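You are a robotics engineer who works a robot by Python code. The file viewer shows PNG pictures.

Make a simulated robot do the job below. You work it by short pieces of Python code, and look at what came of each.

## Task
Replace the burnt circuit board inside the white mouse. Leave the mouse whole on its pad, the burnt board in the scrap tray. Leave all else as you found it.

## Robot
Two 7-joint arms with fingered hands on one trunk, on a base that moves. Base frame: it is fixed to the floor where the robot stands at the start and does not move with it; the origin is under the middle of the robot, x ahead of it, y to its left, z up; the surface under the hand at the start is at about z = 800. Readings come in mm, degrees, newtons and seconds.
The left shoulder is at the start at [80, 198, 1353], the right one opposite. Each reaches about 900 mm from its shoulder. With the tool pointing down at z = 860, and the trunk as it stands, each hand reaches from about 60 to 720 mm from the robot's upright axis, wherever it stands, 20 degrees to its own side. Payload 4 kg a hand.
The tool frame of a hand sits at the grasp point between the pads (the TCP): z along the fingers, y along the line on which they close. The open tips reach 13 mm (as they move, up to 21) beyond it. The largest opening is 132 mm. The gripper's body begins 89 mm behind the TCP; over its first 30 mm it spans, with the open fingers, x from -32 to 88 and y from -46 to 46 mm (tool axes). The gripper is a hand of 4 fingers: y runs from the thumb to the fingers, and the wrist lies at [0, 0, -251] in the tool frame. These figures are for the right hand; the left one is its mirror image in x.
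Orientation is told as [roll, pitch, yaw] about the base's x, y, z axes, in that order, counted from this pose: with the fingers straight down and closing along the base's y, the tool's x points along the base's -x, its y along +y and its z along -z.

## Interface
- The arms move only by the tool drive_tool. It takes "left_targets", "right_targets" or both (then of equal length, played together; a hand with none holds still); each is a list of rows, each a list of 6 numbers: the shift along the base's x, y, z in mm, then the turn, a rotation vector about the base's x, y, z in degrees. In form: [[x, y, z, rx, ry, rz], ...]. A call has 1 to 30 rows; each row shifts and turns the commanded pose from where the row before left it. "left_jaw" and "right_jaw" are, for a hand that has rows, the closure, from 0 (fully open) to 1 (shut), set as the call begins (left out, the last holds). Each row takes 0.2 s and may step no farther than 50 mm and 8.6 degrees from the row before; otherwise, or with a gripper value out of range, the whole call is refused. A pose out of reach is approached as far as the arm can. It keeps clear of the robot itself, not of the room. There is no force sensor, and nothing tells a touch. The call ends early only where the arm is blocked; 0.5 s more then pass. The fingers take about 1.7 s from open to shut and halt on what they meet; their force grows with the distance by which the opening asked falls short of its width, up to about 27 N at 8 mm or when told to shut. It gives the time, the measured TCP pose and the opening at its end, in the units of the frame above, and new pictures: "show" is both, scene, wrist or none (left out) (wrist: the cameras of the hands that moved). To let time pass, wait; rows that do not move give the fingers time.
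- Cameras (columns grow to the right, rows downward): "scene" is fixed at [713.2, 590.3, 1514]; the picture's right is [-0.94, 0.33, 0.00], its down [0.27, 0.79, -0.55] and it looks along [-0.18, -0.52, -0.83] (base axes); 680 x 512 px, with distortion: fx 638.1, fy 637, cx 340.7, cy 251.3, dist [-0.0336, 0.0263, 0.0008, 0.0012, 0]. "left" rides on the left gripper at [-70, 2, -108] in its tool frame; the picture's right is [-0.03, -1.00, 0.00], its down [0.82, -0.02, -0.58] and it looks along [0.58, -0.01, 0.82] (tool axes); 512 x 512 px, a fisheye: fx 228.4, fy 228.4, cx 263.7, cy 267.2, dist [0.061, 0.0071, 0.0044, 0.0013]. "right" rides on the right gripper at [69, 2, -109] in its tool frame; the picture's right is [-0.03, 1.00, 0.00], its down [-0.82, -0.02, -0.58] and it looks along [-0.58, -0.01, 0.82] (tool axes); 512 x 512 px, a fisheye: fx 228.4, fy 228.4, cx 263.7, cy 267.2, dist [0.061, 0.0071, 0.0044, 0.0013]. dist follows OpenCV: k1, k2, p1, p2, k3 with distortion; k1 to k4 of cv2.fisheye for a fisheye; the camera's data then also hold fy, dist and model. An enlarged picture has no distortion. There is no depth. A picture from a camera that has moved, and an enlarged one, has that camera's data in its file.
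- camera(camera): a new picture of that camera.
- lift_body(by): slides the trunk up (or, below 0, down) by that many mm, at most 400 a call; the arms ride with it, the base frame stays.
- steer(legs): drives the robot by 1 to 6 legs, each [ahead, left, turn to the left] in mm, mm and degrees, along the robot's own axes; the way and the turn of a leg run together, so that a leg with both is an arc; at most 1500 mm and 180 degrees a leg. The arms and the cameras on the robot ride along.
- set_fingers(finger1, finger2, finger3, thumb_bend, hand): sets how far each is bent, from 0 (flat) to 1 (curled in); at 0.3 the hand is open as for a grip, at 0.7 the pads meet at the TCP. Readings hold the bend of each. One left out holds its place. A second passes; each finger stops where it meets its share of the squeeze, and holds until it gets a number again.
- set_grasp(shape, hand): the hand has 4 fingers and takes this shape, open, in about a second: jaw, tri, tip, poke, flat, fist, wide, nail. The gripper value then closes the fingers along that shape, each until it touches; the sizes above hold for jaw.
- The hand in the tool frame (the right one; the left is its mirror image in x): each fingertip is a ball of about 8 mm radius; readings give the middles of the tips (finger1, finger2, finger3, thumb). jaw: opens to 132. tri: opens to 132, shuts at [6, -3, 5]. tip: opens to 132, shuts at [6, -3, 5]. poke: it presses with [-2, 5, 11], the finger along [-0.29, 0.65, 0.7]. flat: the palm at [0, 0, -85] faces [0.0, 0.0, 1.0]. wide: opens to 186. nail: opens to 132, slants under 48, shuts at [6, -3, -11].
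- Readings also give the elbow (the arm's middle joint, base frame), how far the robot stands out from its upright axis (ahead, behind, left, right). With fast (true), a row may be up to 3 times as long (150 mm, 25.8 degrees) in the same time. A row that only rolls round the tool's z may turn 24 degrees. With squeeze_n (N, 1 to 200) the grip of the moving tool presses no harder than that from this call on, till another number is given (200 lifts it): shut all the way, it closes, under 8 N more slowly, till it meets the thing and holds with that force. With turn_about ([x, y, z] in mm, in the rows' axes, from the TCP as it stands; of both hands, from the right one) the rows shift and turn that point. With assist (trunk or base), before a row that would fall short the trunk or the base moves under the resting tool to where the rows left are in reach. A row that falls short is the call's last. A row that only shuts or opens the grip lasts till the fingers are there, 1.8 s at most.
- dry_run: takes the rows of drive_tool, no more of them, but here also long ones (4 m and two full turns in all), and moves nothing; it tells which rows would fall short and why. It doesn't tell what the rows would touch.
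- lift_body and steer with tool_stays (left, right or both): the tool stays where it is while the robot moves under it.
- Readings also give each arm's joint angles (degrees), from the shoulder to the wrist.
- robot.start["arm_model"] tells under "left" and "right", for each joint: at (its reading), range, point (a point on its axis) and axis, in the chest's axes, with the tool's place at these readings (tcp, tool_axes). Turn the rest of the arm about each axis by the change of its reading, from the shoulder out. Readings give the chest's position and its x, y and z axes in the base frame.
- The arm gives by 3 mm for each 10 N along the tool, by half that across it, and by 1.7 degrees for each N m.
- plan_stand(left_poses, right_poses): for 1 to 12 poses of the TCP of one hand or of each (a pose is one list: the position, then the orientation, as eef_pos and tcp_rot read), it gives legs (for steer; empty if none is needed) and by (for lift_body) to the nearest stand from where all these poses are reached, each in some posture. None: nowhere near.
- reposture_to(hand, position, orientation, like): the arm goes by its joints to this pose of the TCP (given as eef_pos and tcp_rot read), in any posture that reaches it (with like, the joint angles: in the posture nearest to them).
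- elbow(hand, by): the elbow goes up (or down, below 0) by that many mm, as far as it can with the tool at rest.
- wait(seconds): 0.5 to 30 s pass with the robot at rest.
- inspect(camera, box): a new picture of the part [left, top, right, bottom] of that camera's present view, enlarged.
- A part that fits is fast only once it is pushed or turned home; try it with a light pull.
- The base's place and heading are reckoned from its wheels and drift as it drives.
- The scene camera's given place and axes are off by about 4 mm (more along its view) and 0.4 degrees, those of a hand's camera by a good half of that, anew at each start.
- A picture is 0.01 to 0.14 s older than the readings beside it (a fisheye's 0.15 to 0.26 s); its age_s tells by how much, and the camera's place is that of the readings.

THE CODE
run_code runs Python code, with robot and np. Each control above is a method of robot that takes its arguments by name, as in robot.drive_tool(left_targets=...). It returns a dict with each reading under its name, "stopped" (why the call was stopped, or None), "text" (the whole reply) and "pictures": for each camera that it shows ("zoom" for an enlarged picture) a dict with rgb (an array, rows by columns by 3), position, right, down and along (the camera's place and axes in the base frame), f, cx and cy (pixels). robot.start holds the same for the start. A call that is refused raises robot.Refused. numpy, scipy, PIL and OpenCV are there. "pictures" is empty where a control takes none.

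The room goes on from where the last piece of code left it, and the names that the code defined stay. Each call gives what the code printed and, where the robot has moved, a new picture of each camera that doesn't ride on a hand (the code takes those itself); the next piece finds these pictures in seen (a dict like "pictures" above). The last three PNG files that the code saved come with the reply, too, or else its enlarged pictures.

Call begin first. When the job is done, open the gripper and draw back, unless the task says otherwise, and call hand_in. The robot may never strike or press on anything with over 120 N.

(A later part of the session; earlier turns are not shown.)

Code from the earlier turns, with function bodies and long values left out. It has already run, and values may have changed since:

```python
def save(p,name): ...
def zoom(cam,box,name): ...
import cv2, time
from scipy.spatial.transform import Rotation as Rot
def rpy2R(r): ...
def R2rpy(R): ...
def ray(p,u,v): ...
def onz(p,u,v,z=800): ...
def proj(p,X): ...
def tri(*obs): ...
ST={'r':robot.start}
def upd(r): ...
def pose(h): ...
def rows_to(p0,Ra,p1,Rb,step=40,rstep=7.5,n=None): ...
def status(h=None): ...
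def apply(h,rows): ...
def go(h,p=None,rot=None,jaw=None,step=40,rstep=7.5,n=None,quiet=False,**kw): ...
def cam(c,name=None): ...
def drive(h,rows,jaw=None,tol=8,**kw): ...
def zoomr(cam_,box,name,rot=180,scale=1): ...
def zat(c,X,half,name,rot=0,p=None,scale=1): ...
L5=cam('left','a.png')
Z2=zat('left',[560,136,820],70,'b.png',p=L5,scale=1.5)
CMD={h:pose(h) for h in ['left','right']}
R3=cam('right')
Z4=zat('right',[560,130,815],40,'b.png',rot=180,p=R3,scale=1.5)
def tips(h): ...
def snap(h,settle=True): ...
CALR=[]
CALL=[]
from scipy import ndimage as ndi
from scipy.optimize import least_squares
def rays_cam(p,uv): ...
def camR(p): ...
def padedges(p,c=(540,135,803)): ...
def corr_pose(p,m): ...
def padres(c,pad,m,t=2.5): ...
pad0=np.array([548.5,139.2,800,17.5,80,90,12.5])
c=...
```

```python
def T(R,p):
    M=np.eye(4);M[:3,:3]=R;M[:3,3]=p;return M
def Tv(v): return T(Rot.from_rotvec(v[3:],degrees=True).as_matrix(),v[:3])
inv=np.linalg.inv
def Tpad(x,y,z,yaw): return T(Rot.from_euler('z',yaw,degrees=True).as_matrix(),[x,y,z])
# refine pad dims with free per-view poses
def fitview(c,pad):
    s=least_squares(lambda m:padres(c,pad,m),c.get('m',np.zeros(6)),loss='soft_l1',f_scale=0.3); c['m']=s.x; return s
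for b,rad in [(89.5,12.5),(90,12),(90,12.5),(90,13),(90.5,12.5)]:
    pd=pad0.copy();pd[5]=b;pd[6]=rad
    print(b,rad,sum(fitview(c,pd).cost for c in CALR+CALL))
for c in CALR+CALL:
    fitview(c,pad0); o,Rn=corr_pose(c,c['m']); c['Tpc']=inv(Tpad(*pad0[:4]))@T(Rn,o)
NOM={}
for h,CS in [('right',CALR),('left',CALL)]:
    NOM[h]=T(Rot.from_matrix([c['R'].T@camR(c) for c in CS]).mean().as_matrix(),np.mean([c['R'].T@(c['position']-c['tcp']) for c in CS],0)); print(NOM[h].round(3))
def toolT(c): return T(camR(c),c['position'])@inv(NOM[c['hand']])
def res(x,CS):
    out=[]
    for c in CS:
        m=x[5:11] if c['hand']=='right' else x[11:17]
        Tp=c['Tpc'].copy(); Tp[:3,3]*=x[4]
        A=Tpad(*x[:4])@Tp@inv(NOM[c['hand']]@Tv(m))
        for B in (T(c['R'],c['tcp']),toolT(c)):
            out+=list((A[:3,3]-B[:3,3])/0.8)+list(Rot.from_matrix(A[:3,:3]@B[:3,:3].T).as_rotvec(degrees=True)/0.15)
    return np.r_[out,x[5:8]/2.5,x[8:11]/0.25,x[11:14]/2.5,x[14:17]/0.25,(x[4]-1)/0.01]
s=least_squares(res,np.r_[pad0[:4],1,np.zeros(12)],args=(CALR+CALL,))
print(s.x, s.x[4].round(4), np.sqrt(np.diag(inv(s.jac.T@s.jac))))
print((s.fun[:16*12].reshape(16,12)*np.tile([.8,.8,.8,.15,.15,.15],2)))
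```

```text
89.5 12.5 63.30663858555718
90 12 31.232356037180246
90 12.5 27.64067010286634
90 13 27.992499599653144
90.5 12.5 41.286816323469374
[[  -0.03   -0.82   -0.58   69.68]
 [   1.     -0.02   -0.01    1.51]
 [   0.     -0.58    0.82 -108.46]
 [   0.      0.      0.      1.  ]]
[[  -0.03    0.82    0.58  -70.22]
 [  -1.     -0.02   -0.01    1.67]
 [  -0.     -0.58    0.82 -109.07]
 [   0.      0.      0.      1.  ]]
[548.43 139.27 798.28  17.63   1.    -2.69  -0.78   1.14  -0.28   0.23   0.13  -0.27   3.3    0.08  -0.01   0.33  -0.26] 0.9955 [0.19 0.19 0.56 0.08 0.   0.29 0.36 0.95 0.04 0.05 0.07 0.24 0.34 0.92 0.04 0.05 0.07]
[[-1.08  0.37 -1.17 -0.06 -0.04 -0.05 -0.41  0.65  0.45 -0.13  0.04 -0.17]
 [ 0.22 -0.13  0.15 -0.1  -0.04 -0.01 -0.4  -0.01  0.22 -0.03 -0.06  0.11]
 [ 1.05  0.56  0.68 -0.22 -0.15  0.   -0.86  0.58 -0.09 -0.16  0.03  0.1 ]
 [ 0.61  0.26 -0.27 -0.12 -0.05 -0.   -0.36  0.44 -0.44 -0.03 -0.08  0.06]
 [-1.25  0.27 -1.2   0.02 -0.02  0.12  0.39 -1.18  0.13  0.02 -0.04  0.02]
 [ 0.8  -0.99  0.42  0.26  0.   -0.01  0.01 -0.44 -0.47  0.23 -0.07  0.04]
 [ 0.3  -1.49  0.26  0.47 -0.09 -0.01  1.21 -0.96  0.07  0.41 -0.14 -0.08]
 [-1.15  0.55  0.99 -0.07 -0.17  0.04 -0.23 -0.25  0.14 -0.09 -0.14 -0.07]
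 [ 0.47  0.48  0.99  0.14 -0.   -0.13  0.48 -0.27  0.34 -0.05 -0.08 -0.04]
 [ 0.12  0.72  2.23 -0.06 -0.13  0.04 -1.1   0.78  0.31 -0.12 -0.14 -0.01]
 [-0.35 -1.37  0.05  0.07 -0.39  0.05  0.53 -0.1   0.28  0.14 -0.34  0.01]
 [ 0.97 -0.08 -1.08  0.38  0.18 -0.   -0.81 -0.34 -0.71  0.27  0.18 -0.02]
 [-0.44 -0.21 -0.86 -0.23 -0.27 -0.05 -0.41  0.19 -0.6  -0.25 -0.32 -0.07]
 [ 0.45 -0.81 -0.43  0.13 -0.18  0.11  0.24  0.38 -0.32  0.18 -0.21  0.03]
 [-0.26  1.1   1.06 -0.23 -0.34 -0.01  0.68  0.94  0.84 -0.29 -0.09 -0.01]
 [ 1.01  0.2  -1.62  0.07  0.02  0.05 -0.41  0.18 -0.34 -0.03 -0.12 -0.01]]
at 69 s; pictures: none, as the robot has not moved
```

```python
X=s.x.copy()
MNT={'right':NOM['right']@Tv(X[5:11]),'left':NOM['left']@Tv(X[11:17])}
MC={'right':X[5:11],'left':X[11:17]}
PAD=np.r_[X[:4],80*X[4],90*X[4],12.6]
def setpose(p,o,Rc):
    q=dict(p); q['position']=np.array(o);q['right'],q['down'],q['along']=Rc[:,0],Rc[:,1],Rc[:,2]; return q
def fix(p,h,usepad=True,verbose=True):
    q=setpose(p,*corr_pose(p,MC[h])); q['hand']=h
    if usepad:
        try:
            q['E']=padedges(q,(PAD[0]-8,PAD[1]-4,801)); q['D']=rays_cam(q,q['E'])
            k=np.abs(padres(q,PAD,np.zeros(6)))<4; q['E']=q['E'][k]; q['D']=q['D'][k]
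            if len(q['E'])>25:
                def f(m):
                    o,Rc=corr_pose(q,m); d=(T(Rc,o)@inv(MNT[h]))[:3,3]-(T(camR(q),q['position'])@inv(MNT[h]))[:3,3]
                    return np.r_[padres(q,PAD,m),d/0.7*0.35,m[3:]/0.2*0.35]
                s=least_squares(f,np.zeros(6),loss='soft_l1',f_scale=0.4)
                if verbose: print('padfit n',len(q['E']),'m',s.x,'sd',np.std(s.fun[:-6]).round(2))
                q=setpose(q,*corr_pose(q,s.x))
            elif verbose: print('few pad pts')
        except Exception as e:
            if verbose: print('nopad',e)
    q['Tt']=T(camR(q),q['position'])@inv(MNT[h])
    return q
def look(h,usepad=True,settle=0.5,verbose=True):
    if settle: upd(robot.wait(seconds=settle))
    q=fix(cam(h),h,usepad,verbose)
    if verbose: print(h,'tcp seen',q['Tt'][:3,3],R2rpy(q['Tt'][:3,:3]))
    return q
def zm(q,Xw,half,name=None,scale=1.5,rot=0):
    u,v=proj(q,Xw); u=min(max(u,half),512-half); v=min(max(v,half),512-half)
    z=robot.inspect(camera=q['hand'],box=[int(round(b)) for b in [u-half,v-half,u+half,v+half]])['pictures']['zoom']
    z=setpose(z,q['position'],camR(q)); z['Tt']=q['Tt']; z['hand']=q['hand']
    im=np.asarray(z['rgb'])
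    if rot:
        im=im[::-1,::-1]; H,W=im.shape[:2]; z['cx']=W-1-z['cx']; z['cy']=H-1-z['cy']; z['right']=-z['right']; z['down']=-z['down']
    if scale!=1:
        im=cv2.resize(np.ascontiguousarray(im),None,fx=scale,fy=scale,interpolation=cv2.INTER_CUBIC); z['f']*=scale; z['cx']=(z['cx']+.5)*scale-.5; z['cy']=(z['cy']+.5)*scale-.5
        if 'fy' in z: z['fy']*=scale
    z['rgb']=np.ascontiguousarray(im)
    if name: save(z,name)
    return z
q=look('left'); ZA=zm(q,[560,142,815],55,'a.png',rot=1)
go('left',[520,180,920],[0,10,150])
go('left',[548,180,885],[0,45,107.6])
q=look('left'); ZB=zm(q,[560,142,815],85,'b.png',rot=1); save(q,'c.png'); print(q['position'])
```

```text
padfit n 159 m [ 0.77 -0.75 -1.09 -0.16 -0.09 -0.04] sd 0.2
left tcp seen [490.52 120.73 910.41] [   0.23   25.   -165.22]
left pos [519.2 179.4 919.5] rot [  0.2  10.  149.7] w 131.9 | cmd [520. 180. 920.] [  0.  10. 150.] t 71.9
TEXT: ['left hand out of reach, approached as far as the arm can: row 5 (row 5: joint 5 at its end (1 is at the shoulder); short by 4.0 mm and 4.0 degrees)']
SHORT/STOPPED None 21.1 24.0
left pos [535.3 180.6 901.9] rot [  4.   29.5 128.1] w 131.9 | cmd [535.3 180.6 901.9] [  4.   29.5 128.1] t 74.2
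padfit n 174 m [-0.2  -1.52 -1.29  0.05  0.04  0.17] sd 0.25
left tcp seen [535.15 181.03 902.03] [  3.79  29.34 127.88]
[470.04 273.66 965.55]
at 75 s; pictures: scene, a.png, b.png, c.png
```

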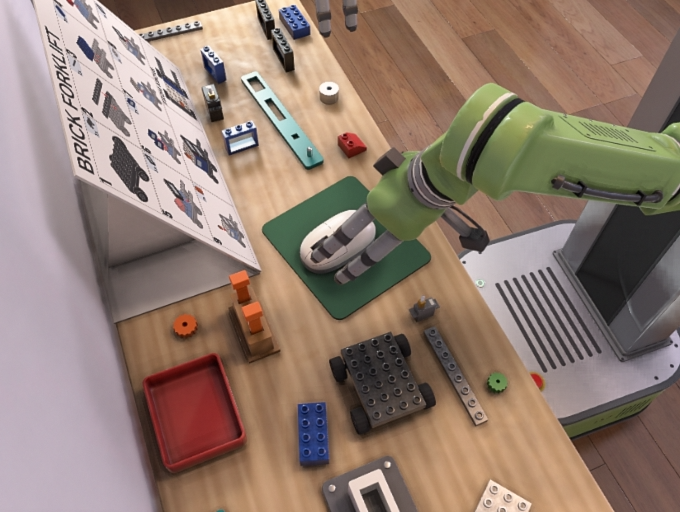

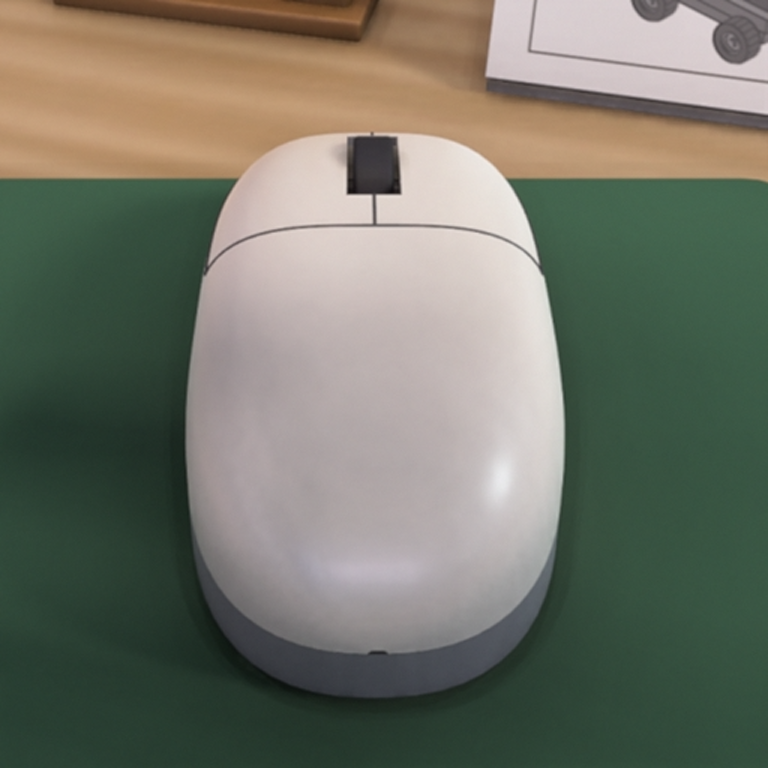

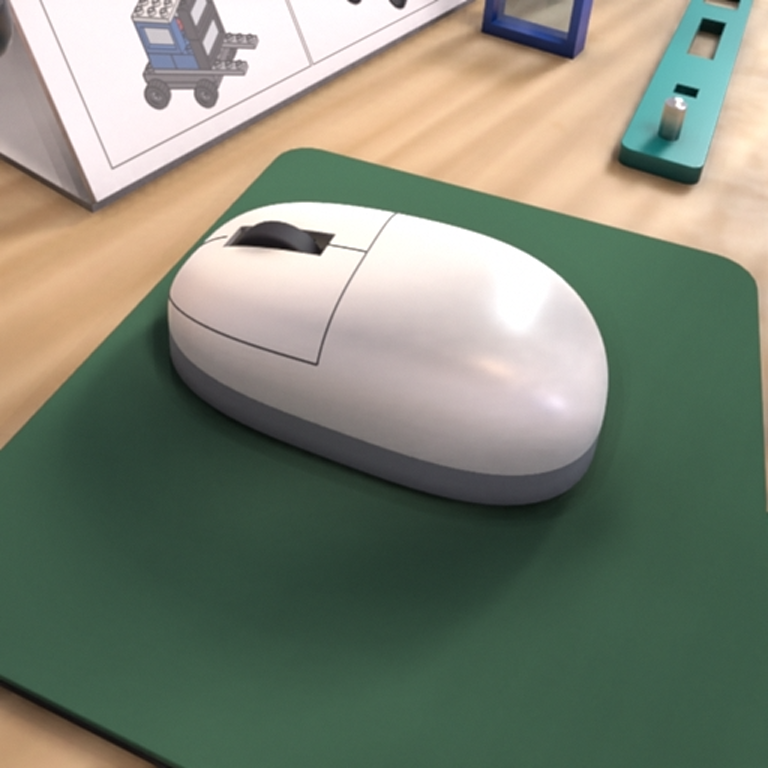

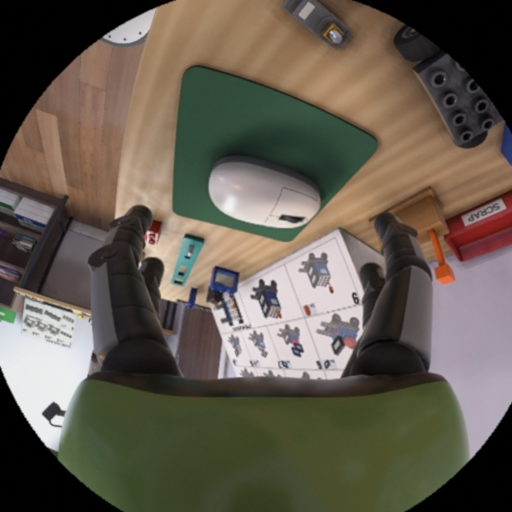

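```python
F={'T':((375,224),(367,251)),'Lc':((206,274),(318,364)),'rl':((347,194),(321,255)),'rr':((401,194),(336,233))}
for k,(a,b) in F.items(): print(k,tri((ZA,*a),(ZB,*b)))
q4=fix(R3,'right'); Z4f=setpose(Z4,q4['position'],camR(q4))
print('mark',tri((ZA,378,654),(Z4f,511-255/1.5,511-515/1.5)))
print('bottom',tri((ZA,378,697),(Z4f,511-255/1.5,511-592/1.5)))
# old top view in the old frame, fitted by the pad
def refit(p,h):
    q=setpose(p,*corr_pose(p,MC[h])); q['E']=padedges(q); q['D']=rays_cam(q,q['E'])
    s=least_squares(lambda m:padres(q,PAD,m),np.zeros(6),loss='soft_l1',f_scale=0.3); print(len(q['E']),s.x,np.std(s.fun))
    return setpose(q,*corr_pose(q,s.x))
q5=refit(L5,'left'); Z2f=setpose(Z2,q5['position'],camR(q5))
G={'T':(335,428),'Lc':(186,467),'rl':(289,368),'rr':(344,351)}
for k,(a,b) in F.items(): print(k,tri((ZA,*a),(ZB,*b),(Z2f,G[k][0]/1.5,G[k][1]/1.5)))
print('Rc',tri((ZA,543,274),(Z2f,492/1.5,370/1.5)))
print('fl',tri((ZB,223,246),(Z2f,238/1.5,171/1.5)))
```

```text
T (array([564.63, 144.93, 838.75]), [0.02, 0.02])
Lc (array([556.19, 170.63, 828.92]), [0.03, 0.03])
rl (array([572.39, 152.08, 837.54]), [0.04, 0.04])
rr (array([575.13, 143.64, 837.57]), [0.09, 0.09])
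padfit n 83 m [ 0.76 -0.41 -0.65  0.07 -0.18 -0.1 ] sd 0.27
mark (array([508.73, 127.08, 813.02]), [0.04, 0.04])
bottom (array([508.72, 127.25, 804.  ]), [0.22, 0.22])
214 [-0.27 -3.17  0.03 -0.17 -0.07  0.16] 0.10220241371197905
T (array([564.81, 144.49, 838.55]), [0.49, 0.17, 0.61])
Lc (array([556.52, 170.28, 828.55]), [0.5, 0.05, 0.51])
rl (array([572.71, 151.74, 837.26]), [0.45, 0.04, 0.46])
rr (array([575.34, 143.24, 837.36]), [0.47, 0.11, 0.54])
Rc (array([572.72, 118.54, 828.85]), [0.36, 0.36])
fl (array([597.32, 159.13, 830.8 ]), [0.24, 0.24])
at 75 s; pictures: none, as the robot has not moved
```

```python
TM=Tpad(561.1,143.7,813,17.6)
def M2W(p,TM_=None): return ((TM if TM_ is None else TM_)@np.r_[p,1])[:3]
def W2M(p,TM_=None): return (inv(TM if TM_ is None else TM_)@np.r_[p,1])[:3]
for (u,v) in [(196,560),(220,600),(260,630),(320,650),(378,654),(440,647),(500,622),(540,580),(555,540)]: print('A',W2M(onz(ZA,u,v,813)))
for (u,v) in [(170,340),(190,368),(240,399),(300,421),(380,449),(450,469),(520,474),(570,463),(597,435)]: print('B',W2M(onz(ZB,u,v,813)))
for (u,v) in [(270,57),(300,51),(160,130),(137,240),(186,468),(260,663),(420,715),(521,570),(495,370)]: print('T',W2M(onz(Z2f,u/1.5,v/1.5,814)))
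print(W2M([556.3,170.5,828.8]),W2M([597.3,159.1,830.8]),W2M([572.5,151.9,837.4]))
go('left',[500,260,960],[0,0,150])
go('left',[470,400,960],[0,0,120])
```

```text
A [-39.54  25.47   0.  ]
A [-46.28  21.56   0.  ]
A [-51.11  15.81   0.  ]
A [-54.27   7.71   0.  ]
A [-54.94   0.04   0.  ]
A [-53.94  -8.21   0.  ]
A [-50.11 -16.51   0.  ]
A [-43.29 -22.67   0.  ]
A [-36.38 -25.57   0.  ]
B [44.48 20.16  0.  ]
B [35.58 25.71  0.  ]
B [20.88 28.95  0.  ]
B [ 6.26 29.    0.  ]
B [-12.16  28.75   0.  ]
B [-27.17  27.52   0.  ]
B [-40.92  22.86   0.  ]
B [-50.16  15.97   0.  ]
B [-54.52   6.34   0.  ]
T [51.75 -4.51  1.  ]
T [51.14 -9.14  1.  ]
T [48.41 14.99  1.  ]
T [36.39 24.11  1.  ]
T [ 1.78 29.07  1.  ]
T [-37.54  27.92   1.  ]
T [-58.15  -1.91   1.  ]
T [-33.92 -28.43   1.  ]
T [  1.51 -29.91   1.  ]
[ 3.53 27.   15.8 ] [39.16  3.73 17.8 ] [13.35  4.37 24.4 ]
left pos [499.  260.8 962.2] rot [ -0.1   0.1 149.7] w 131.9 | cmd [500. 260. 960.] [  0.   0. 150.] t 76.4
left pos [468.8 402.5 960.1] rot [  0.   -0.2 119.6] w 131.9 | cmd [470. 400. 960.] [  0.   0. 120.] t 78.0
at 78 s; pictures: scene
```

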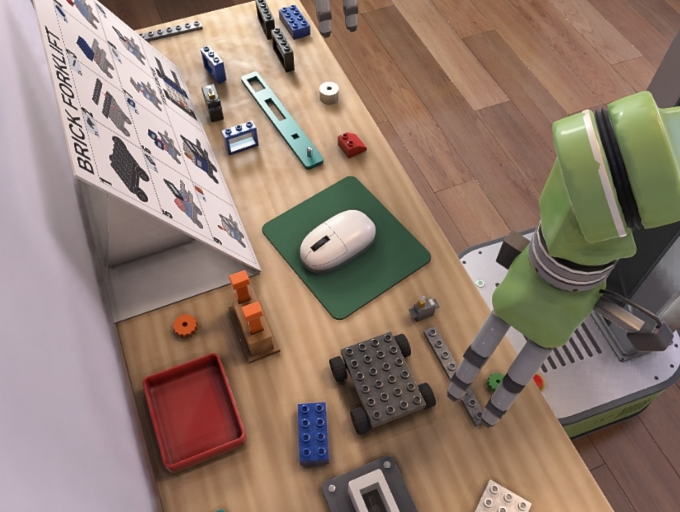

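```python
Z6=[0.]*6
def jaw(h,j,n=1,**kw):
    r=drive(h,[Z6]*n,jaw=j,**kw); print('w',r[h+'_gripper_width'],'tips',r[h+'_fingertips'],'bend',r[h+'_bend']); return r
go('right',[540,100,930],[0,0,17.6])
go('right',[561.1,143.7,880],[0,0,17.6])
jaw('right',0.4)
q=look('right'); save(q,'a.png')
```

```text
right pos [535.1  98.7 931.4] rot [ 0.   0.4 17.6] w 131.8 | cmd [540. 100. 930.] [ 0.   0.  17.6] t 80.0
right pos [559.2 142.  878.8] rot [ 0.3  0.3 17.6] w 131.8 | cmd [561.1 143.7 880. ] [ 0.   0.  17.6] t 81.5
w 79.5 tips [[18.3, 47.9, 4.6], [-17.7, 48.1, 5.4], [-17.6, -48.3, 4.7], [17.8, -48.5, 6.2]] bend [0.46, 0.46, 0.46, 0.47]
padfit n 174 m [-0.51 -1.07  0.25 -0.03  0.    0.19] sd 0.15
right tcp seen [558.76 140.61 880.23] [ 0.5   0.23 17.51]
at 85 s; pictures: scene, a.png
```

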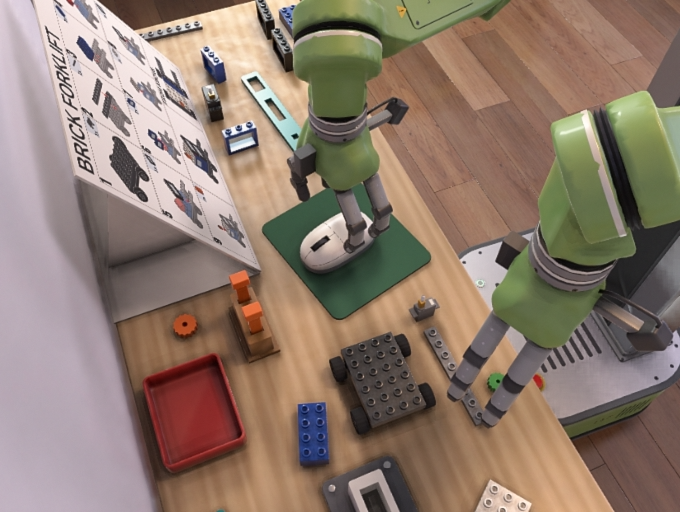

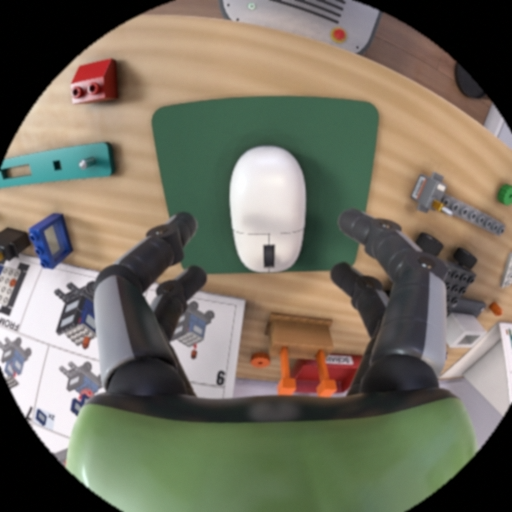

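```python
def servo(h,P,rot,it=2,tol=0.5,rtol=0.35,verbose=False):
    Rb=np.array(rot) if np.shape(rot)==(3,3) else rpy2R(rot)
    for i in range(it+1):
        q=look(h,verbose=verbose); e=np.array(P)-q['Tt'][:3,3]; dR=Rb@q['Tt'][:3,:3].T; er=Rot.from_matrix(dR).as_rotvec(degrees=True)
        print(' servo err',e,er)
        if (np.linalg.norm(e)<tol and np.linalg.norm(er)<rtol) or i==it: break
        go(h,CMD[h][0]+e,dR@CMD[h][1],quiet=True,step=15)
    return q
go('right',[561.1,143.7,850],[0,0,17.6],step=20)
q=servo('right',[561.1,143.7,850],[0,0,17.6],it=1)
go('right',CMD['right'][0]+[0,0,-25],step=15)
q=servo('right',[561.1,143.7,825],[0,0,17.6],verbose=True); save(q,'a.png')
zoom('scene',[270,180,410,290],'b.png'); status('right')
```

```text
right pos [560.4 142.2 849.7] rot [ 0.4  0.4 17.6] w 79.5 | cmd [561.1 143.7 850. ] [ 0.   0.  17.6] t 85.4
 servo err [1.23 2.39 0.79] [-0.25 -0.3   0.12]
 servo err [-0.35  0.06 -0.56] [-0.    0.16  0.08]
right pos [561.1 145.  825.5] rot [ 0.   0.  17.7] w 79.5 | cmd [562.33 146.09 825.79] [-0.33 -0.21 17.72] t 87.8
padfit n 220 m [-0.19  0.36 -0.74 -0.1  -0.15 -0.04] sd 0.09
right tcp seen [560.98 145.06 824.49] [-0.07 -0.12 17.52]
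 servo err [ 0.12 -1.36  0.51] [0.03 0.14 0.08]
padfit n 220 m [ 0.48 -0.48 -1.38 -0.11 -0.19  0.02] sd 0.08
right tcp seen [561.48 143.33 824.73] [-0.05 -0.12 17.51]
 servo err [-0.38  0.37  0.27] [0.01 0.13 0.09]
padfit n 219 m [ 0.73 -1.25  0.68 -0.03 -0.07  0.01] sd 0.09
right tcp seen [560.63 143.66 825.64] [ 0.06  0.18 17.78]
 servo err [ 0.47  0.04 -0.64] [-0.   -0.19 -0.18]
right pos [561.  142.9 824.4] rot [ 0.2  0.2 17.9] w 79.5 | cmd [562.07 145.1  826.56] [-0.21  0.04 17.9 ] t 90.5
at 90 s; pictures: scene, a.png, b.png
```

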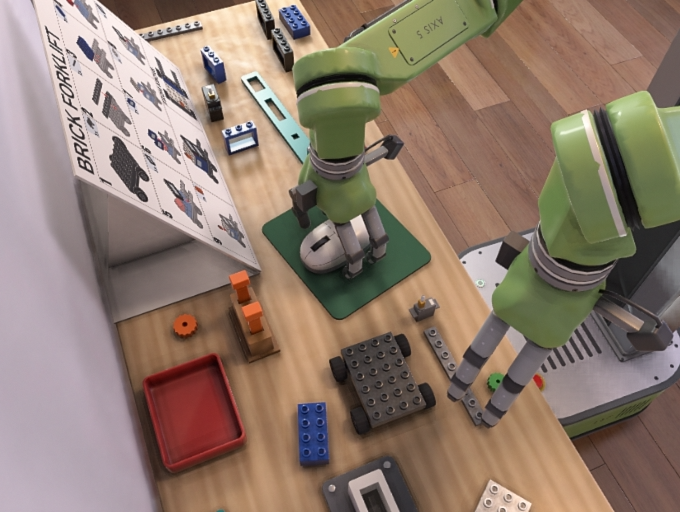

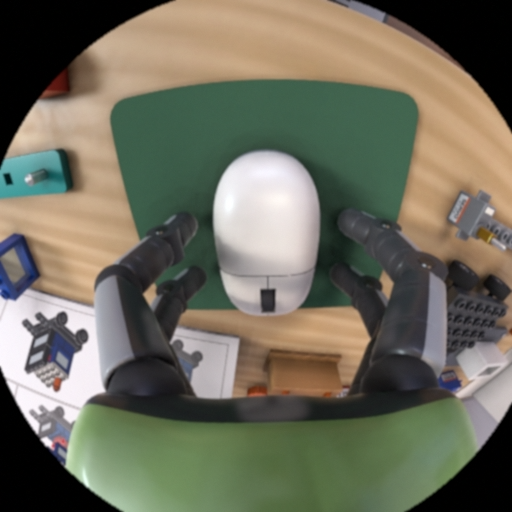

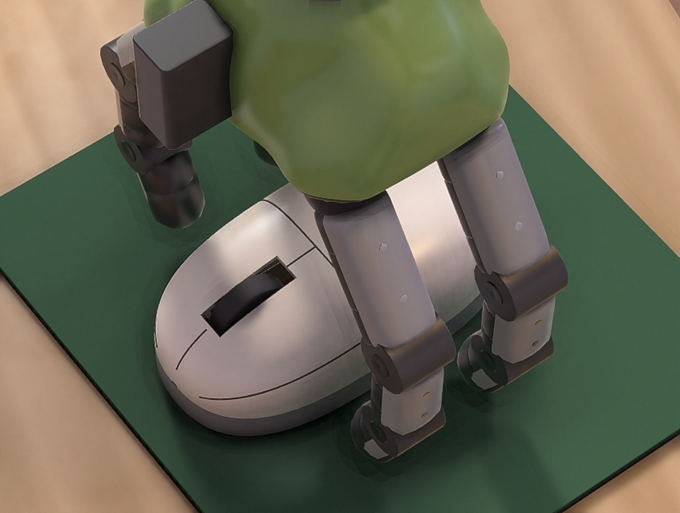

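```python
jaw('right',1.0,squeeze_n=12)
upd(robot.wait(seconds=1.0)); print(ST['r']['right_gripper_width'],ST['r']['right_fingertips'])
go('right',CMD['right'][0]+[0,0,6],n=3)
q=look('right'); save(q,'a.png')
zoom('scene',[285,200,395,282],'b.png')
ql=look('left'); zm(ql,[561,143,815],40,'c.png',rot=1);
```

```text
w 52.6 tips [[17.9, 34.3, 5.2], [-18.2, 34.3, 4.6], [-17.8, -33.8, 5.7], [18.8, -33.7, 5.0]] bend [0.54, 0.55, 0.54, 0.54]
51.7 [[17.9, 34.3, 5.2], [-18.2, 34.3, 4.6], [-17.8, -33.8, 5.7], [18.8, -33.7, 5.0]]
right pos [561.  145.7 832.7] rot [ 0.2  0.3 17.9] w 51.7 | cmd [562.07 145.1  832.56] [-0.21  0.04 17.9 ] t 94.2
padfit n 185 m [ 0.81 -0.53  0.45  0.   -0.08  0.02] sd 0.08
right tcp seen [561.23 144.6  831.79] [ 0.06  0.3  17.79]
padfit n 55 m [ 0.24  0.61 -0.04 -0.18  0.11 -0.04] sd 0.24
left tcp seen [469.16 402.11 959.87] [ -0.08   0.04 119.79]
at 95 s; pictures: scene, a.png, b.png, c.png
```

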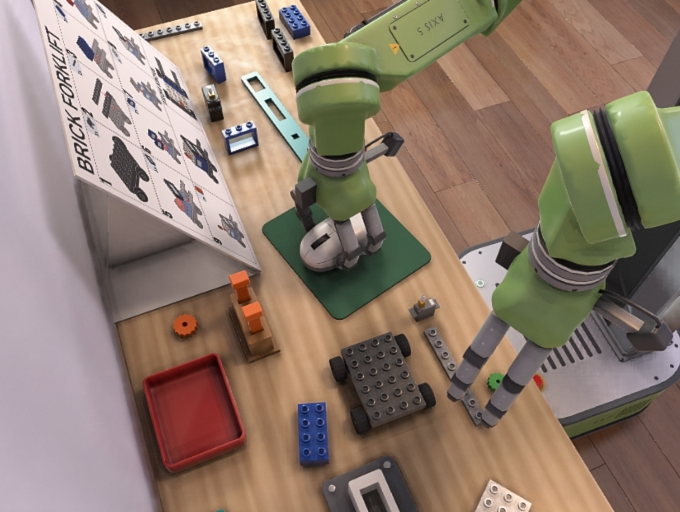

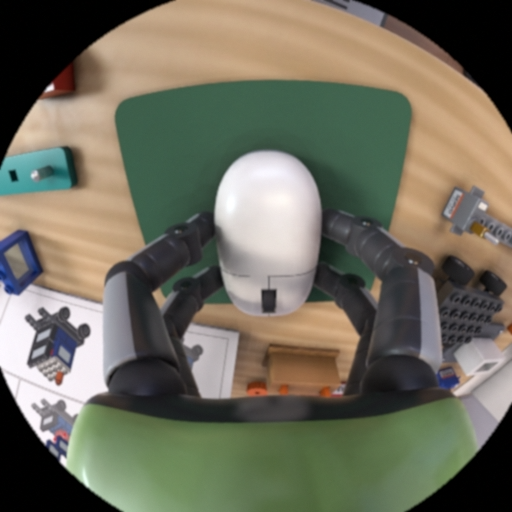

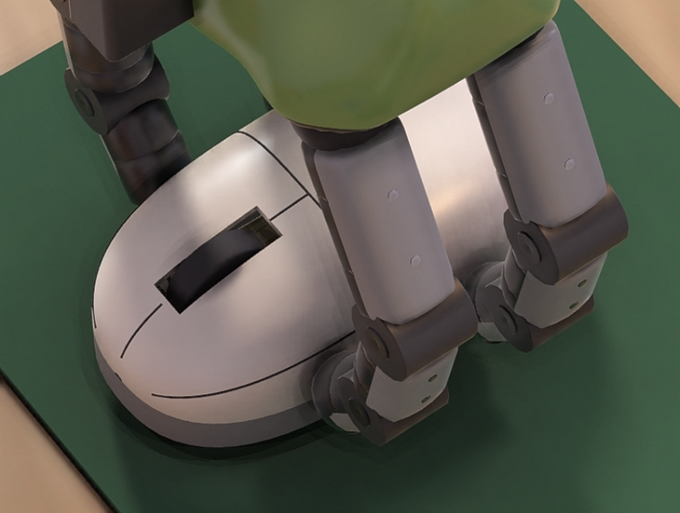

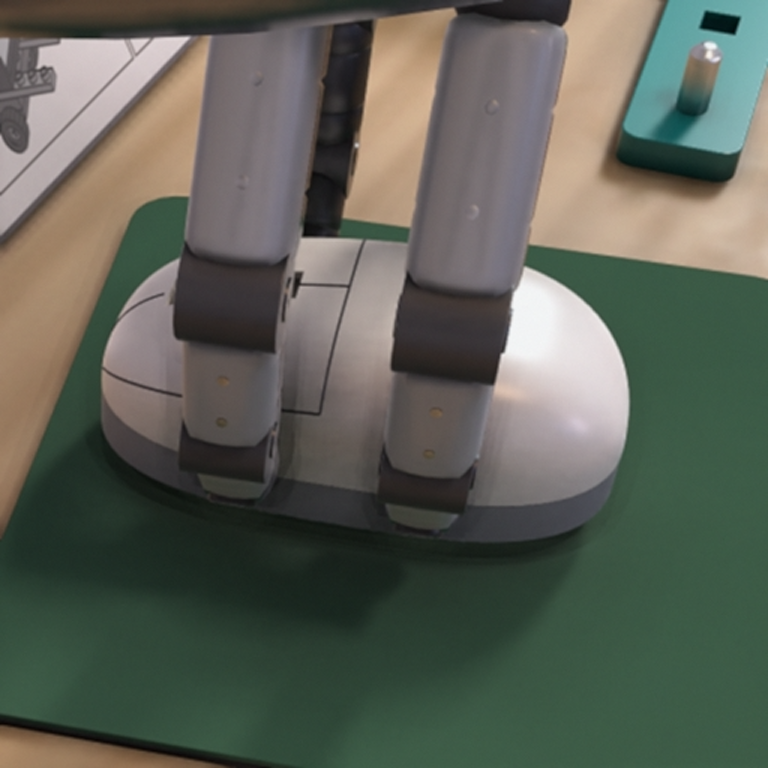

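```python
print(robot.dry_run(left_targets=rows_to(*CMD['left'],[430,380,900],rpy2R([0,45,140])))['text'])
print(robot.dry_run(right_targets=rows_to(*CMD['right'],[520,140,960],rpy2R([0,0,17.6]))+rows_to(np.array([520,140,960.]),rpy2R([0,0,17.6]),[520,180,980],rpy2R([48,0,25])))['text'])
```

```text
left hand would fall short: row 6, 7 (row 6: joint 5 at its end (1 is at the shoulder); short by 9.0 mm and 6.0 degrees; another posture of the arm reaches the last pose; with assist the robot looks for a place from which the rows are in reach)
left fingertips at the last pose, as now bent (base frame): [[375.0, 329.0, 883.0], [395.0, 313.0, 908.0], [490.0, 426.0, 909.0], [471.0, 442.0, 883.0]]
right hand would fall short: row 11 (row 11: joint 5 at its end (1 is at the shoulder); short by 3.0 mm and 4.0 degrees; another posture of the arm reaches the last pose; with assist the robot looks for a place from which the rows are in reach)
right fingertips at the last pose, as now bent (base frame): [[492.0, 195.0, 1002.0], [525.0, 210.0, 1002.0], [544.0, 169.0, 951.0], [511.0, 154.0, 951.0]]
at 95 s; pictures: scene
```

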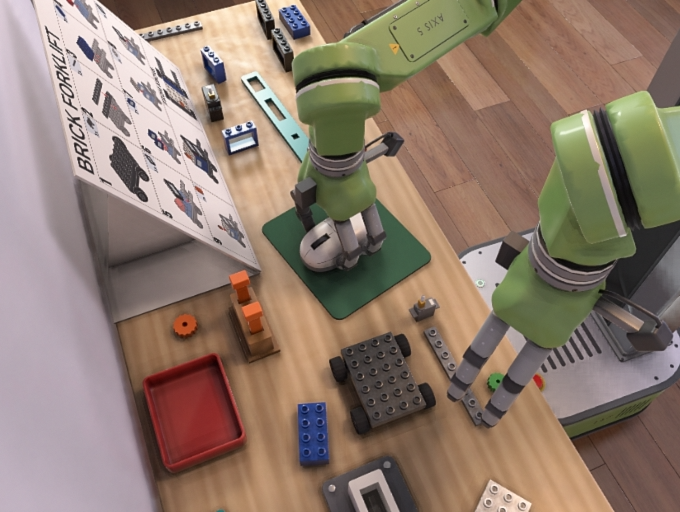

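```python
go('right',[555,140,900],[0,0,17.6],step=20)
go('right',[520,140,960],[0,0,17.6],step=25)
go('right',[520,180,955],[40,0,25],step=25,rstep=6)
go('left',[430,370,900],[0,33,145])
ql=look('left'); save(ql,'a.png'); zm(ql,[520,185,950],70,'c.png',rot=1);
```

```text
right pos [554.8 139.5 901.1] rot [ 0.2  0.  18. ] w 51.7 | cmd [555. 140. 900.] [ 0.   0.  17.6] t 96.3
right pos [519.9 139.8 959.4] rot [ 0.4  0.1 17.7] w 51.7 | cmd [520. 140. 960.] [ 0.   0.  17.6] t 97.4
right pos [519.8 178.7 955.1] rot [40.3  0.4 25.2] w 51.7 | cmd [520. 180. 955.] [40. -0. 25.] t 100.0
TEXT: ['left hand out of reach, approached as far as the arm can: row 6 (row 6: joint 5 at its end (1 is at the shoulder); short by 3.0 mm and 2.0 degrees)']
left pos [430.7 369.8 901.8] rot [  0.   31.6 143.9] w 131.9 | cmd [430. 370. 900.] [  0.  33. 145.] t 102.3
padfit n 61 m [-1.74 -2.1  -1.59 -0.29  0.16 -0.01] sd 0.57
left tcp seen [429.41 371.43 901.6 ] [ -0.34  31.69 143.95]
at 103 s; pictures: scene, a.png, c.png
```

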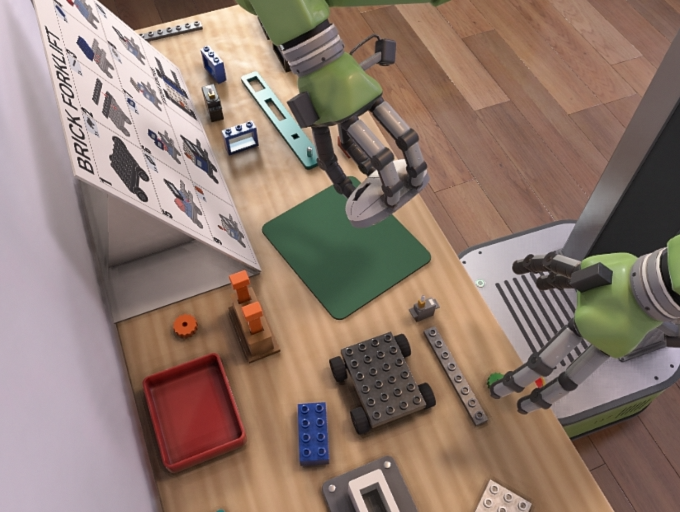

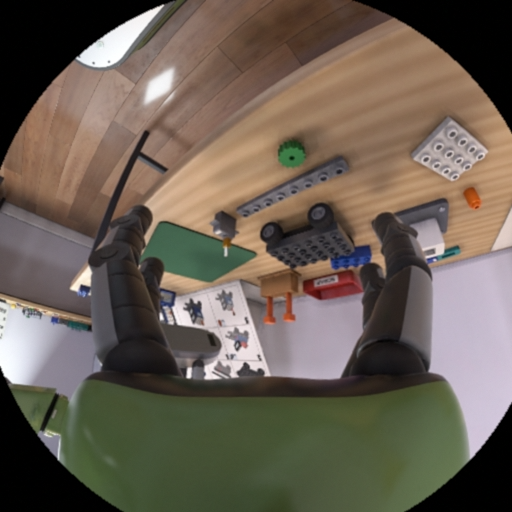

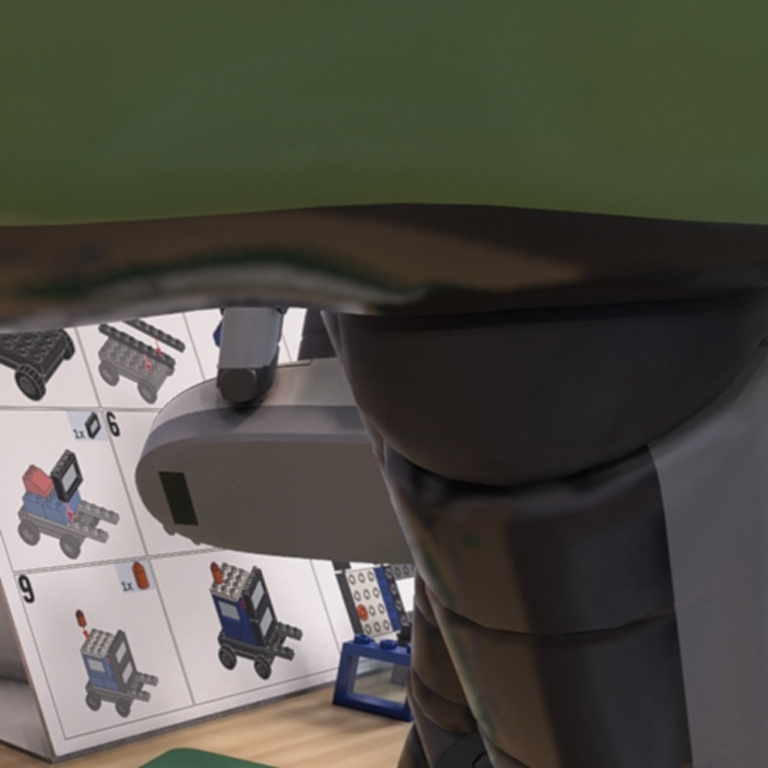

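```python
CMD['left']=pose('left')
go('left',[370,330,895],[0,31,150])
ql=look('left',usepad=False); save(ql,'a.png'); zm(ql,[520,185,945],60,'c.png',rot=1);
```

```text
TEXT: ['left hand out of reach, approached as far as the arm can: row 2 (row 2: joint 4, 5 at its end (1 is at the shoulder); short by 9.0 mm and 1.0 degrees)']
SHORT/STOPPED None 11.2 0.7
left pos [378.1 337.7 895.4] rot [ -0.1  30.7 149.3] w 131.9 | cmd [378.1 337.7 895.4] [ -0.1  30.7 149.3] t 103.8
left tcp seen [377.26 337.15 895.69] [ -0.17  30.61 149.32]
at 104 s; pictures: scene, a.png, c.png
```

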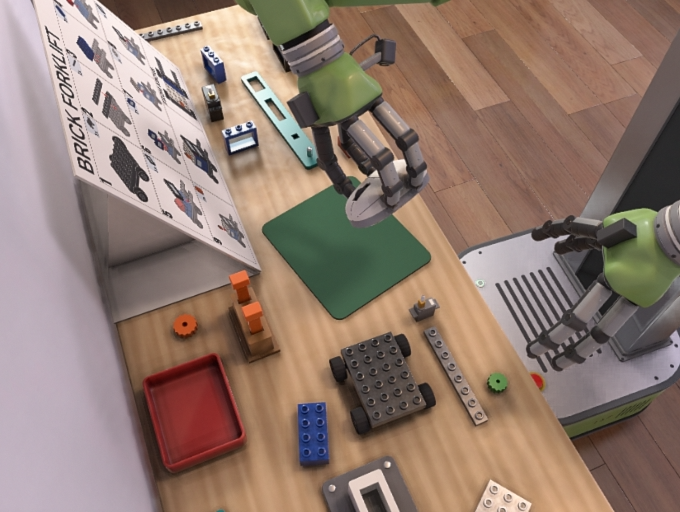

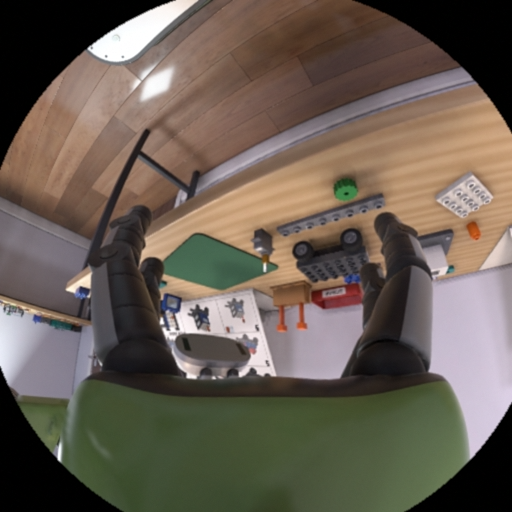

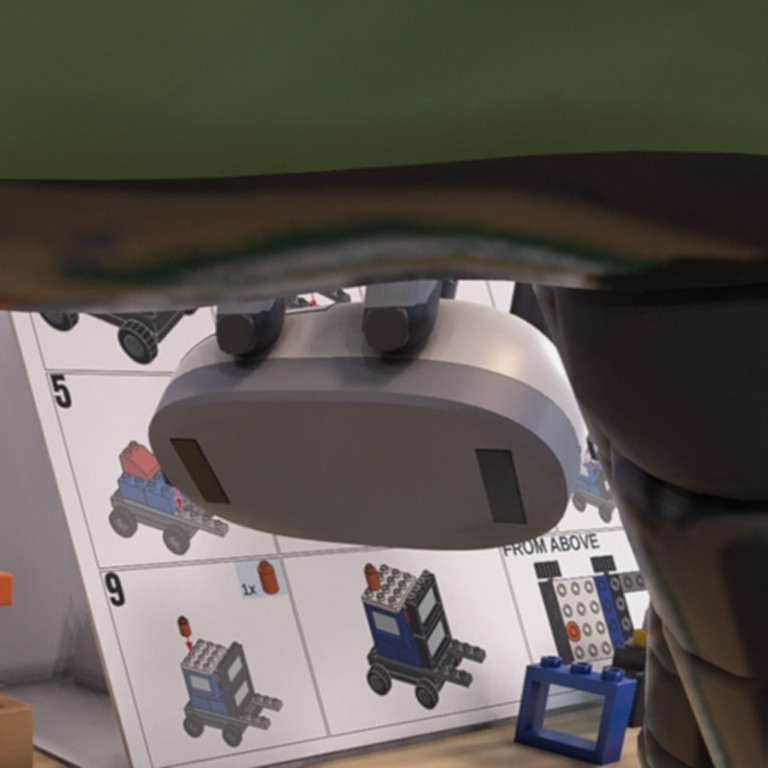

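```python
AM=robot.start['arm_model']
def fk(h,qd,chest=None,full=False):
    m=AM[h]; M=np.eye(4); pts=[]
    for i in range(7):
        a=np.array(m['axis'][i]);a=a/np.linalg.norm(a);p=np.array(m['point'][i])
        pts.append((M@np.r_[p,1])[:3])
        Rr=Rot.from_rotvec(a*(qd[i]-m['at'][i]),degrees=True).as_matrix(); M=M@T(Rr,p-Rr@p)
    Tt=M@T(np.array(m['tool_axes']).T,m['tcp'])
    c=np.array(ST['r']['chest position'] if chest is None else chest); C=T(np.array(ST['r']['chest axes']).T,c)
    if full: return C@Tt,[(C@np.r_[p,1])[:3] for p in pts]
    return C@Tt
for h in ['left','right']:
    Tt=fk(h,ST['r'][h+'_joint angles']); print(Tt[:3,3],R2rpy(Tt[:3,:3]),ST['r'][h+'_eef_pos'],ST['r'][h+'_joint angles'])
def ik(h,P,rot,n=14,chest=None,seed=0):
    Rb=np.array(rot) if np.shape(rot)==(3,3) else rpy2R(rot); rg=np.array(AM[h]['range']); rng=np.random.default_rng(seed); out=[]
    mid=rg.mean(1);hw=(rg[:,1]-rg[:,0])/2
    def f(q):
        Tt=fk(h,q,chest); return np.r_[(Tt[:3,3]-P),Rot.from_matrix(Tt[:3,:3]@Rb.T).as_rotvec(degrees=True)*4,((q-mid)/hw)**3*0.5]
    for i in range(n):
        q0=np.clip(ST['r'][h+'_joint angles'],rg[:,0]+1,rg[:,1]-1) if i==0 else mid+hw*rng.uniform(-.85,.85,7)
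        s=least_squares(f,q0,bounds=(rg[:,0],rg[:,1]),max_nfev=60)
        if np.linalg.norm(s.fun[:6])<1.5 and not any(np.abs(s.x-o).max()<12 for o in out): out.append(s.x)
    return out
go('right',[520,140,960],[0,0,17.6],step=25,rstep=6)
go('left',[450,340,930],[0,10,170])
r=upd(robot.set_grasp(shape='tip',hand='left')); print(r['left_fingertips'],r['left_bend'])
jaw('left',0.5)
zoom('scene',[380,190,660,400],'a.png'); save(cam('left'),'b.png')
```

```text
[376.86 335.4  896.9 ] [ -0.21  30.77 149.26] [377.4, 337.2, 895.6] [26.6, -29.2, 8.8, 135.9, 165.0, 119.4, -0.5]
[518.26 176.33 955.38] [40.26  0.31 25.11] [519.8, 178.6, 955.0] [-12.4, 15.8, 34.0, 58.0, 164.0, 146.2, 33.8]
right pos [519.7 138.4 958.7] rot [ 0.3  0.3 17.5] w 51.7 | cmd [520. 140. 960.] [-0.   0.  17.6] t 106.3
left pos [450.3 339.3 928.7] rot [  0.2   9.7 169.8] w 131.9 | cmd [450. 340. 930.] [  0.  10. 170.] t 107.6
[[-18.1, 74.6, 5.4], [18.6, 74.5, 4.8], [17.7, -73.8, 5.7], [-18.0, -74.0, 5.6]] [0.3, 0.3, 0.3, 0.3]
w 66.0 tips [[-18.0, 39.9, 5.5], [18.6, 39.6, 5.3], [18.0, -40.3, 5.1], [-17.8, -42.1, 5.9]] bend [0.5, 0.5, 0.5, 0.5]
at 111 s; pictures: scene, a.png, b.png
```

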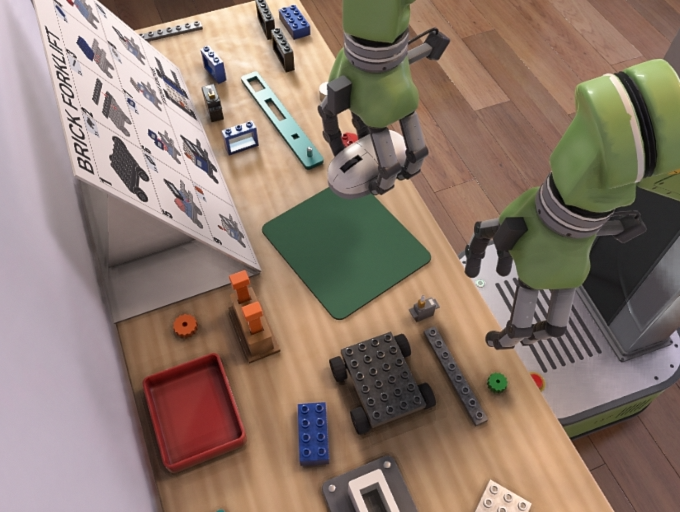

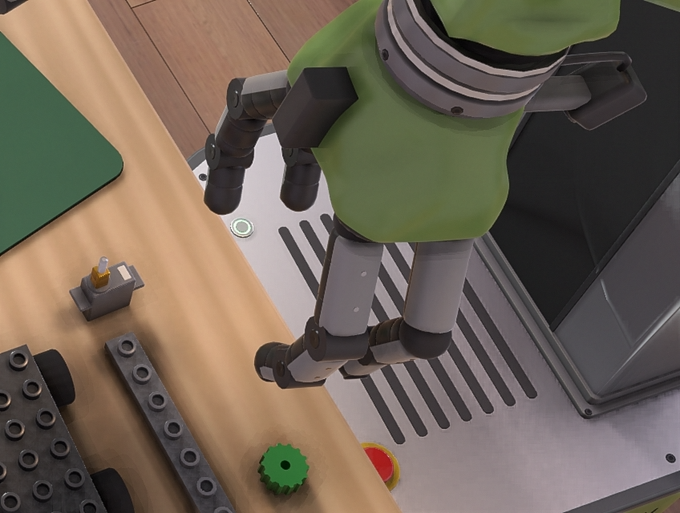

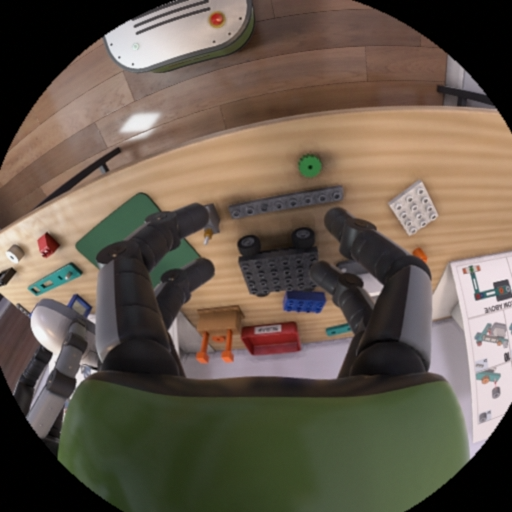

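```python
jaw('left',0.85); jaw('left',1.0)
r=upd(robot.set_grasp(shape='nail',hand='left'))
for j in [0.5,0.65,0.75,0.85,1.0]: jaw('left',j)
zoom('scene',[440,210,640,360],'a.png'); save(cam('left'),'b.png')
r=upd(robot.set_grasp(shape='jaw',hand='left'))
for b in [0.0,0.15]:
    r=upd(robot.set_fingers(finger1=0.5,thumb_bend=0.5,finger2=b,finger3=b,hand='left')); print(r['left_fingertips'],r['left_bend'])
r=upd(robot.set_fingers(finger1=0.5,thumb_bend=0.5,finger2=1,finger3=1,hand='left')); upd(robot.wait(seconds=1)); r=ST['r']; print(r['left_fingertips'],r['left_bend'])
save(cam('left'),'c.png')
```

```text
w 17.9 tips [[-17.6, 14.9, 4.4], [18.3, 15.2, 4.3], [18.4, -15.1, 4.1], [-17.7, -16.3, 4.5]] bend [0.66, 0.66, 0.66, 0.64]
w 0.1 tips [[-17.1, 5.2, 3.4], [17.8, 5.1, 4.3], [17.8, -4.9, 4.1], [-18.1, -5.0, 4.2]] bend [0.71, 0.72, 0.72, 0.71]
w 66.1 tips [[-18.2, 37.3, 1.1], [18.1, 37.5, 1.6], [17.7, -36.9, 0.4], [-17.8, -38.5, 2.3]] bend [0.53, 0.53, 0.53, 0.45]
w 46.8 tips [[-17.7, 30.1, -10.8], [18.1, 29.8, -11.9], [17.3, -30.6, -11.3], [-18.1, -31.1, -10.1]] bend [0.6, 0.6, 0.6, 0.43]
w 30.0 tips [[-18.0, 20.6, -12.1], [17.7, 22.5, -12.2], [17.6, -22.3, -12.0], [-18.1, -24.3, -11.3]] bend [0.68, 0.67, 0.67, 0.49]
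w 18.5 tips [[-17.9, 17.6, -10.7], [17.6, 18.4, -10.7], [18.6, -17.8, -10.8], [-17.3, -17.4, -11.3]] bend [0.7, 0.7, 0.7, 0.54]
w 0.0 tips [[-17.7, 6.2, -11.1], [18.1, 6.6, -10.3], [17.6, -5.8, -9.8], [-17.9, -6.3, -11.0]] bend [0.75, 0.75, 0.75, 0.85]
[[-17.2, 47.7, 7.3], [18.3, 104.0, -12.9], [18.1, -103.8, -13.1], [-18.0, -53.3, 7.3]] [0.45, 0.0, 0.0, 0.33]
[[-18.1, 41.0, 5.2], [18.2, 90.2, -3.4], [17.7, -90.8, -3.6], [-17.8, -35.3, 3.0]] [0.5, 0.15, 0.15, 0.46]
[[-18.1, 41.0, 5.2], [18.2, 5.8, 4.6], [18.4, -4.6, 3.9], [-18.2, -40.7, 5.0]] [0.5, 0.71, 0.71, 0.5]
at 127 s; pictures: scene, a.png, b.png, c.png
```

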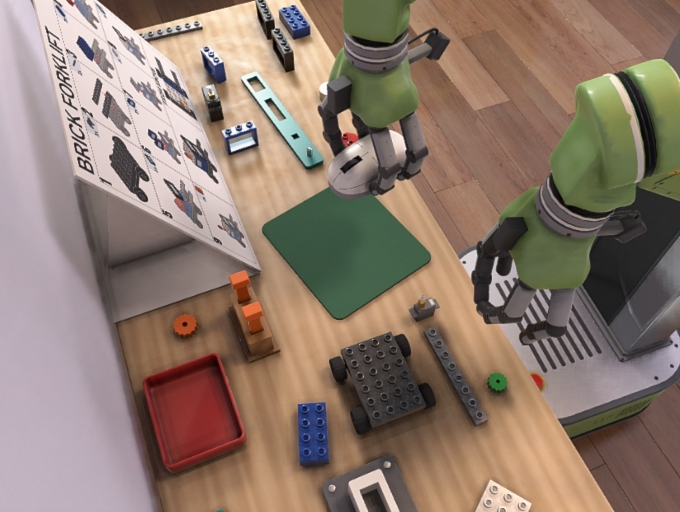

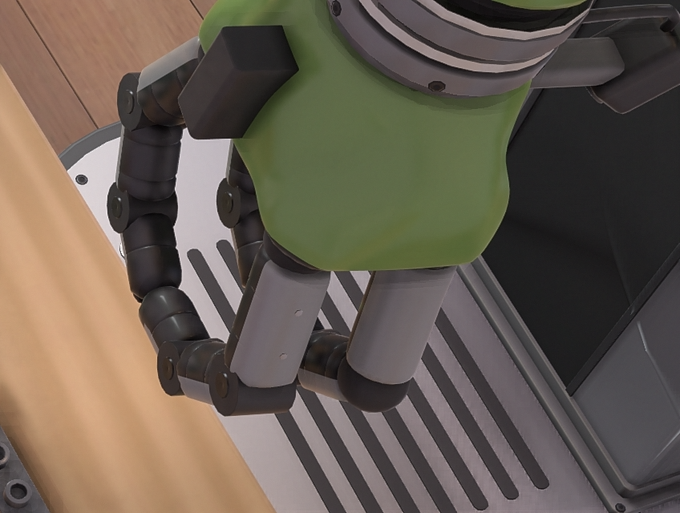

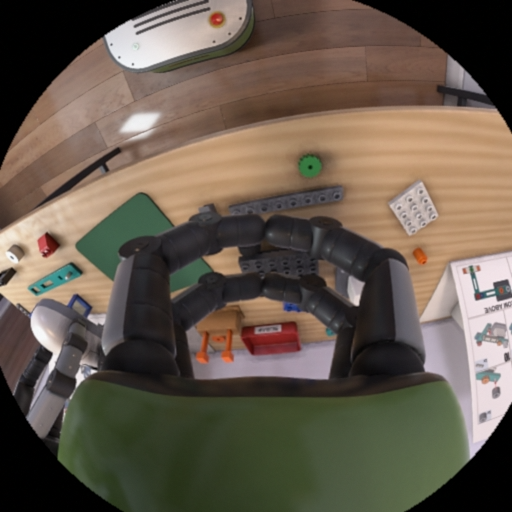

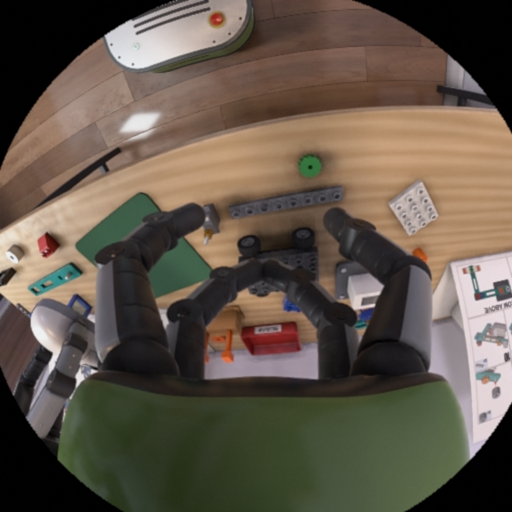

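```python
r=upd(robot.set_grasp(shape='jaw',hand='left'))
go('left',[480,400,960],[0,0,120])
go('right',[561.1,143.7,860],[0,0,17.6],step=25)
go('right',[561.1,143.7,836],step=12)
q=servo('right',[561.1,143.9,836],[0,0.2,17.7],it=1)
go('right',CMD['right'][0]+[0,0,-10.5],n=4)
q=look('right')
jaw('right',0.4)
q=look('right'); save(q,'a.png')
go('right',CMD['right'][0]+[0,0,60],step=20)
zoom('scene',[285,200,395,282],'b.png')
```

```text
left pos [481.5 400.7 960.9] rot [  0.1   0.4 120. ] w 131.3 | cmd [480. 400. 960.] [  0.   0. 120.] t 130.4
right pos [560.8 142.5 858.4] rot [ 0.4  0.4 17.5] w 51.2 | cmd [561.1 143.7 860. ] [ 0.   0.  17.6] t 132.0
right pos [559.4 142.7 835.2] rot [ 0.3  0.3 17.6] w 51.2 | cmd [561.1 143.7 836. ] [ 0.   0.  17.6] t 133.3
 servo err [1.25 1.19 1.14] [-0.15 -0.22  0.21]
 servo err [ 0.16  0.41 -0.5 ] [ 0.04 -0.09 -0.01]
right pos [561.1 143.2 827. ] rot [ 0.3  0.3 17.8] w 51.6 | cmd [562.35 144.89 826.64] [-0.21 -0.16 17.81] t 136.4
padfit n 191 m [ 0.29  0.18 -0.58  0.1  -0.29 -0.06] sd 0.08
right tcp seen [561.64 143.55 826.21] [-0.01  0.24 17.72]
w 77.9 tips [[18.3, 47.8, 5.0], [-18.2, 47.4, 5.2], [-17.6, -46.9, 4.6], [19.1, -47.3, 4.9]] bend [0.46, 0.46, 0.46, 0.47]
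padfit n 217 m [-0.09 -0.04 -0.74 -0.   -0.2   0.01] sd 0.11
right tcp seen [561.62 143.36 826.54] [ 0.1   0.13 17.72]
right pos [562.8 144.6 886.7] rot [ 0.3  0.2 17.8] w 78.6 | cmd [562.35 144.89 886.64] [-0.21 -0.16 17.81] t 139.7
at 140 s; pictures: scene, a.png, b.png
```

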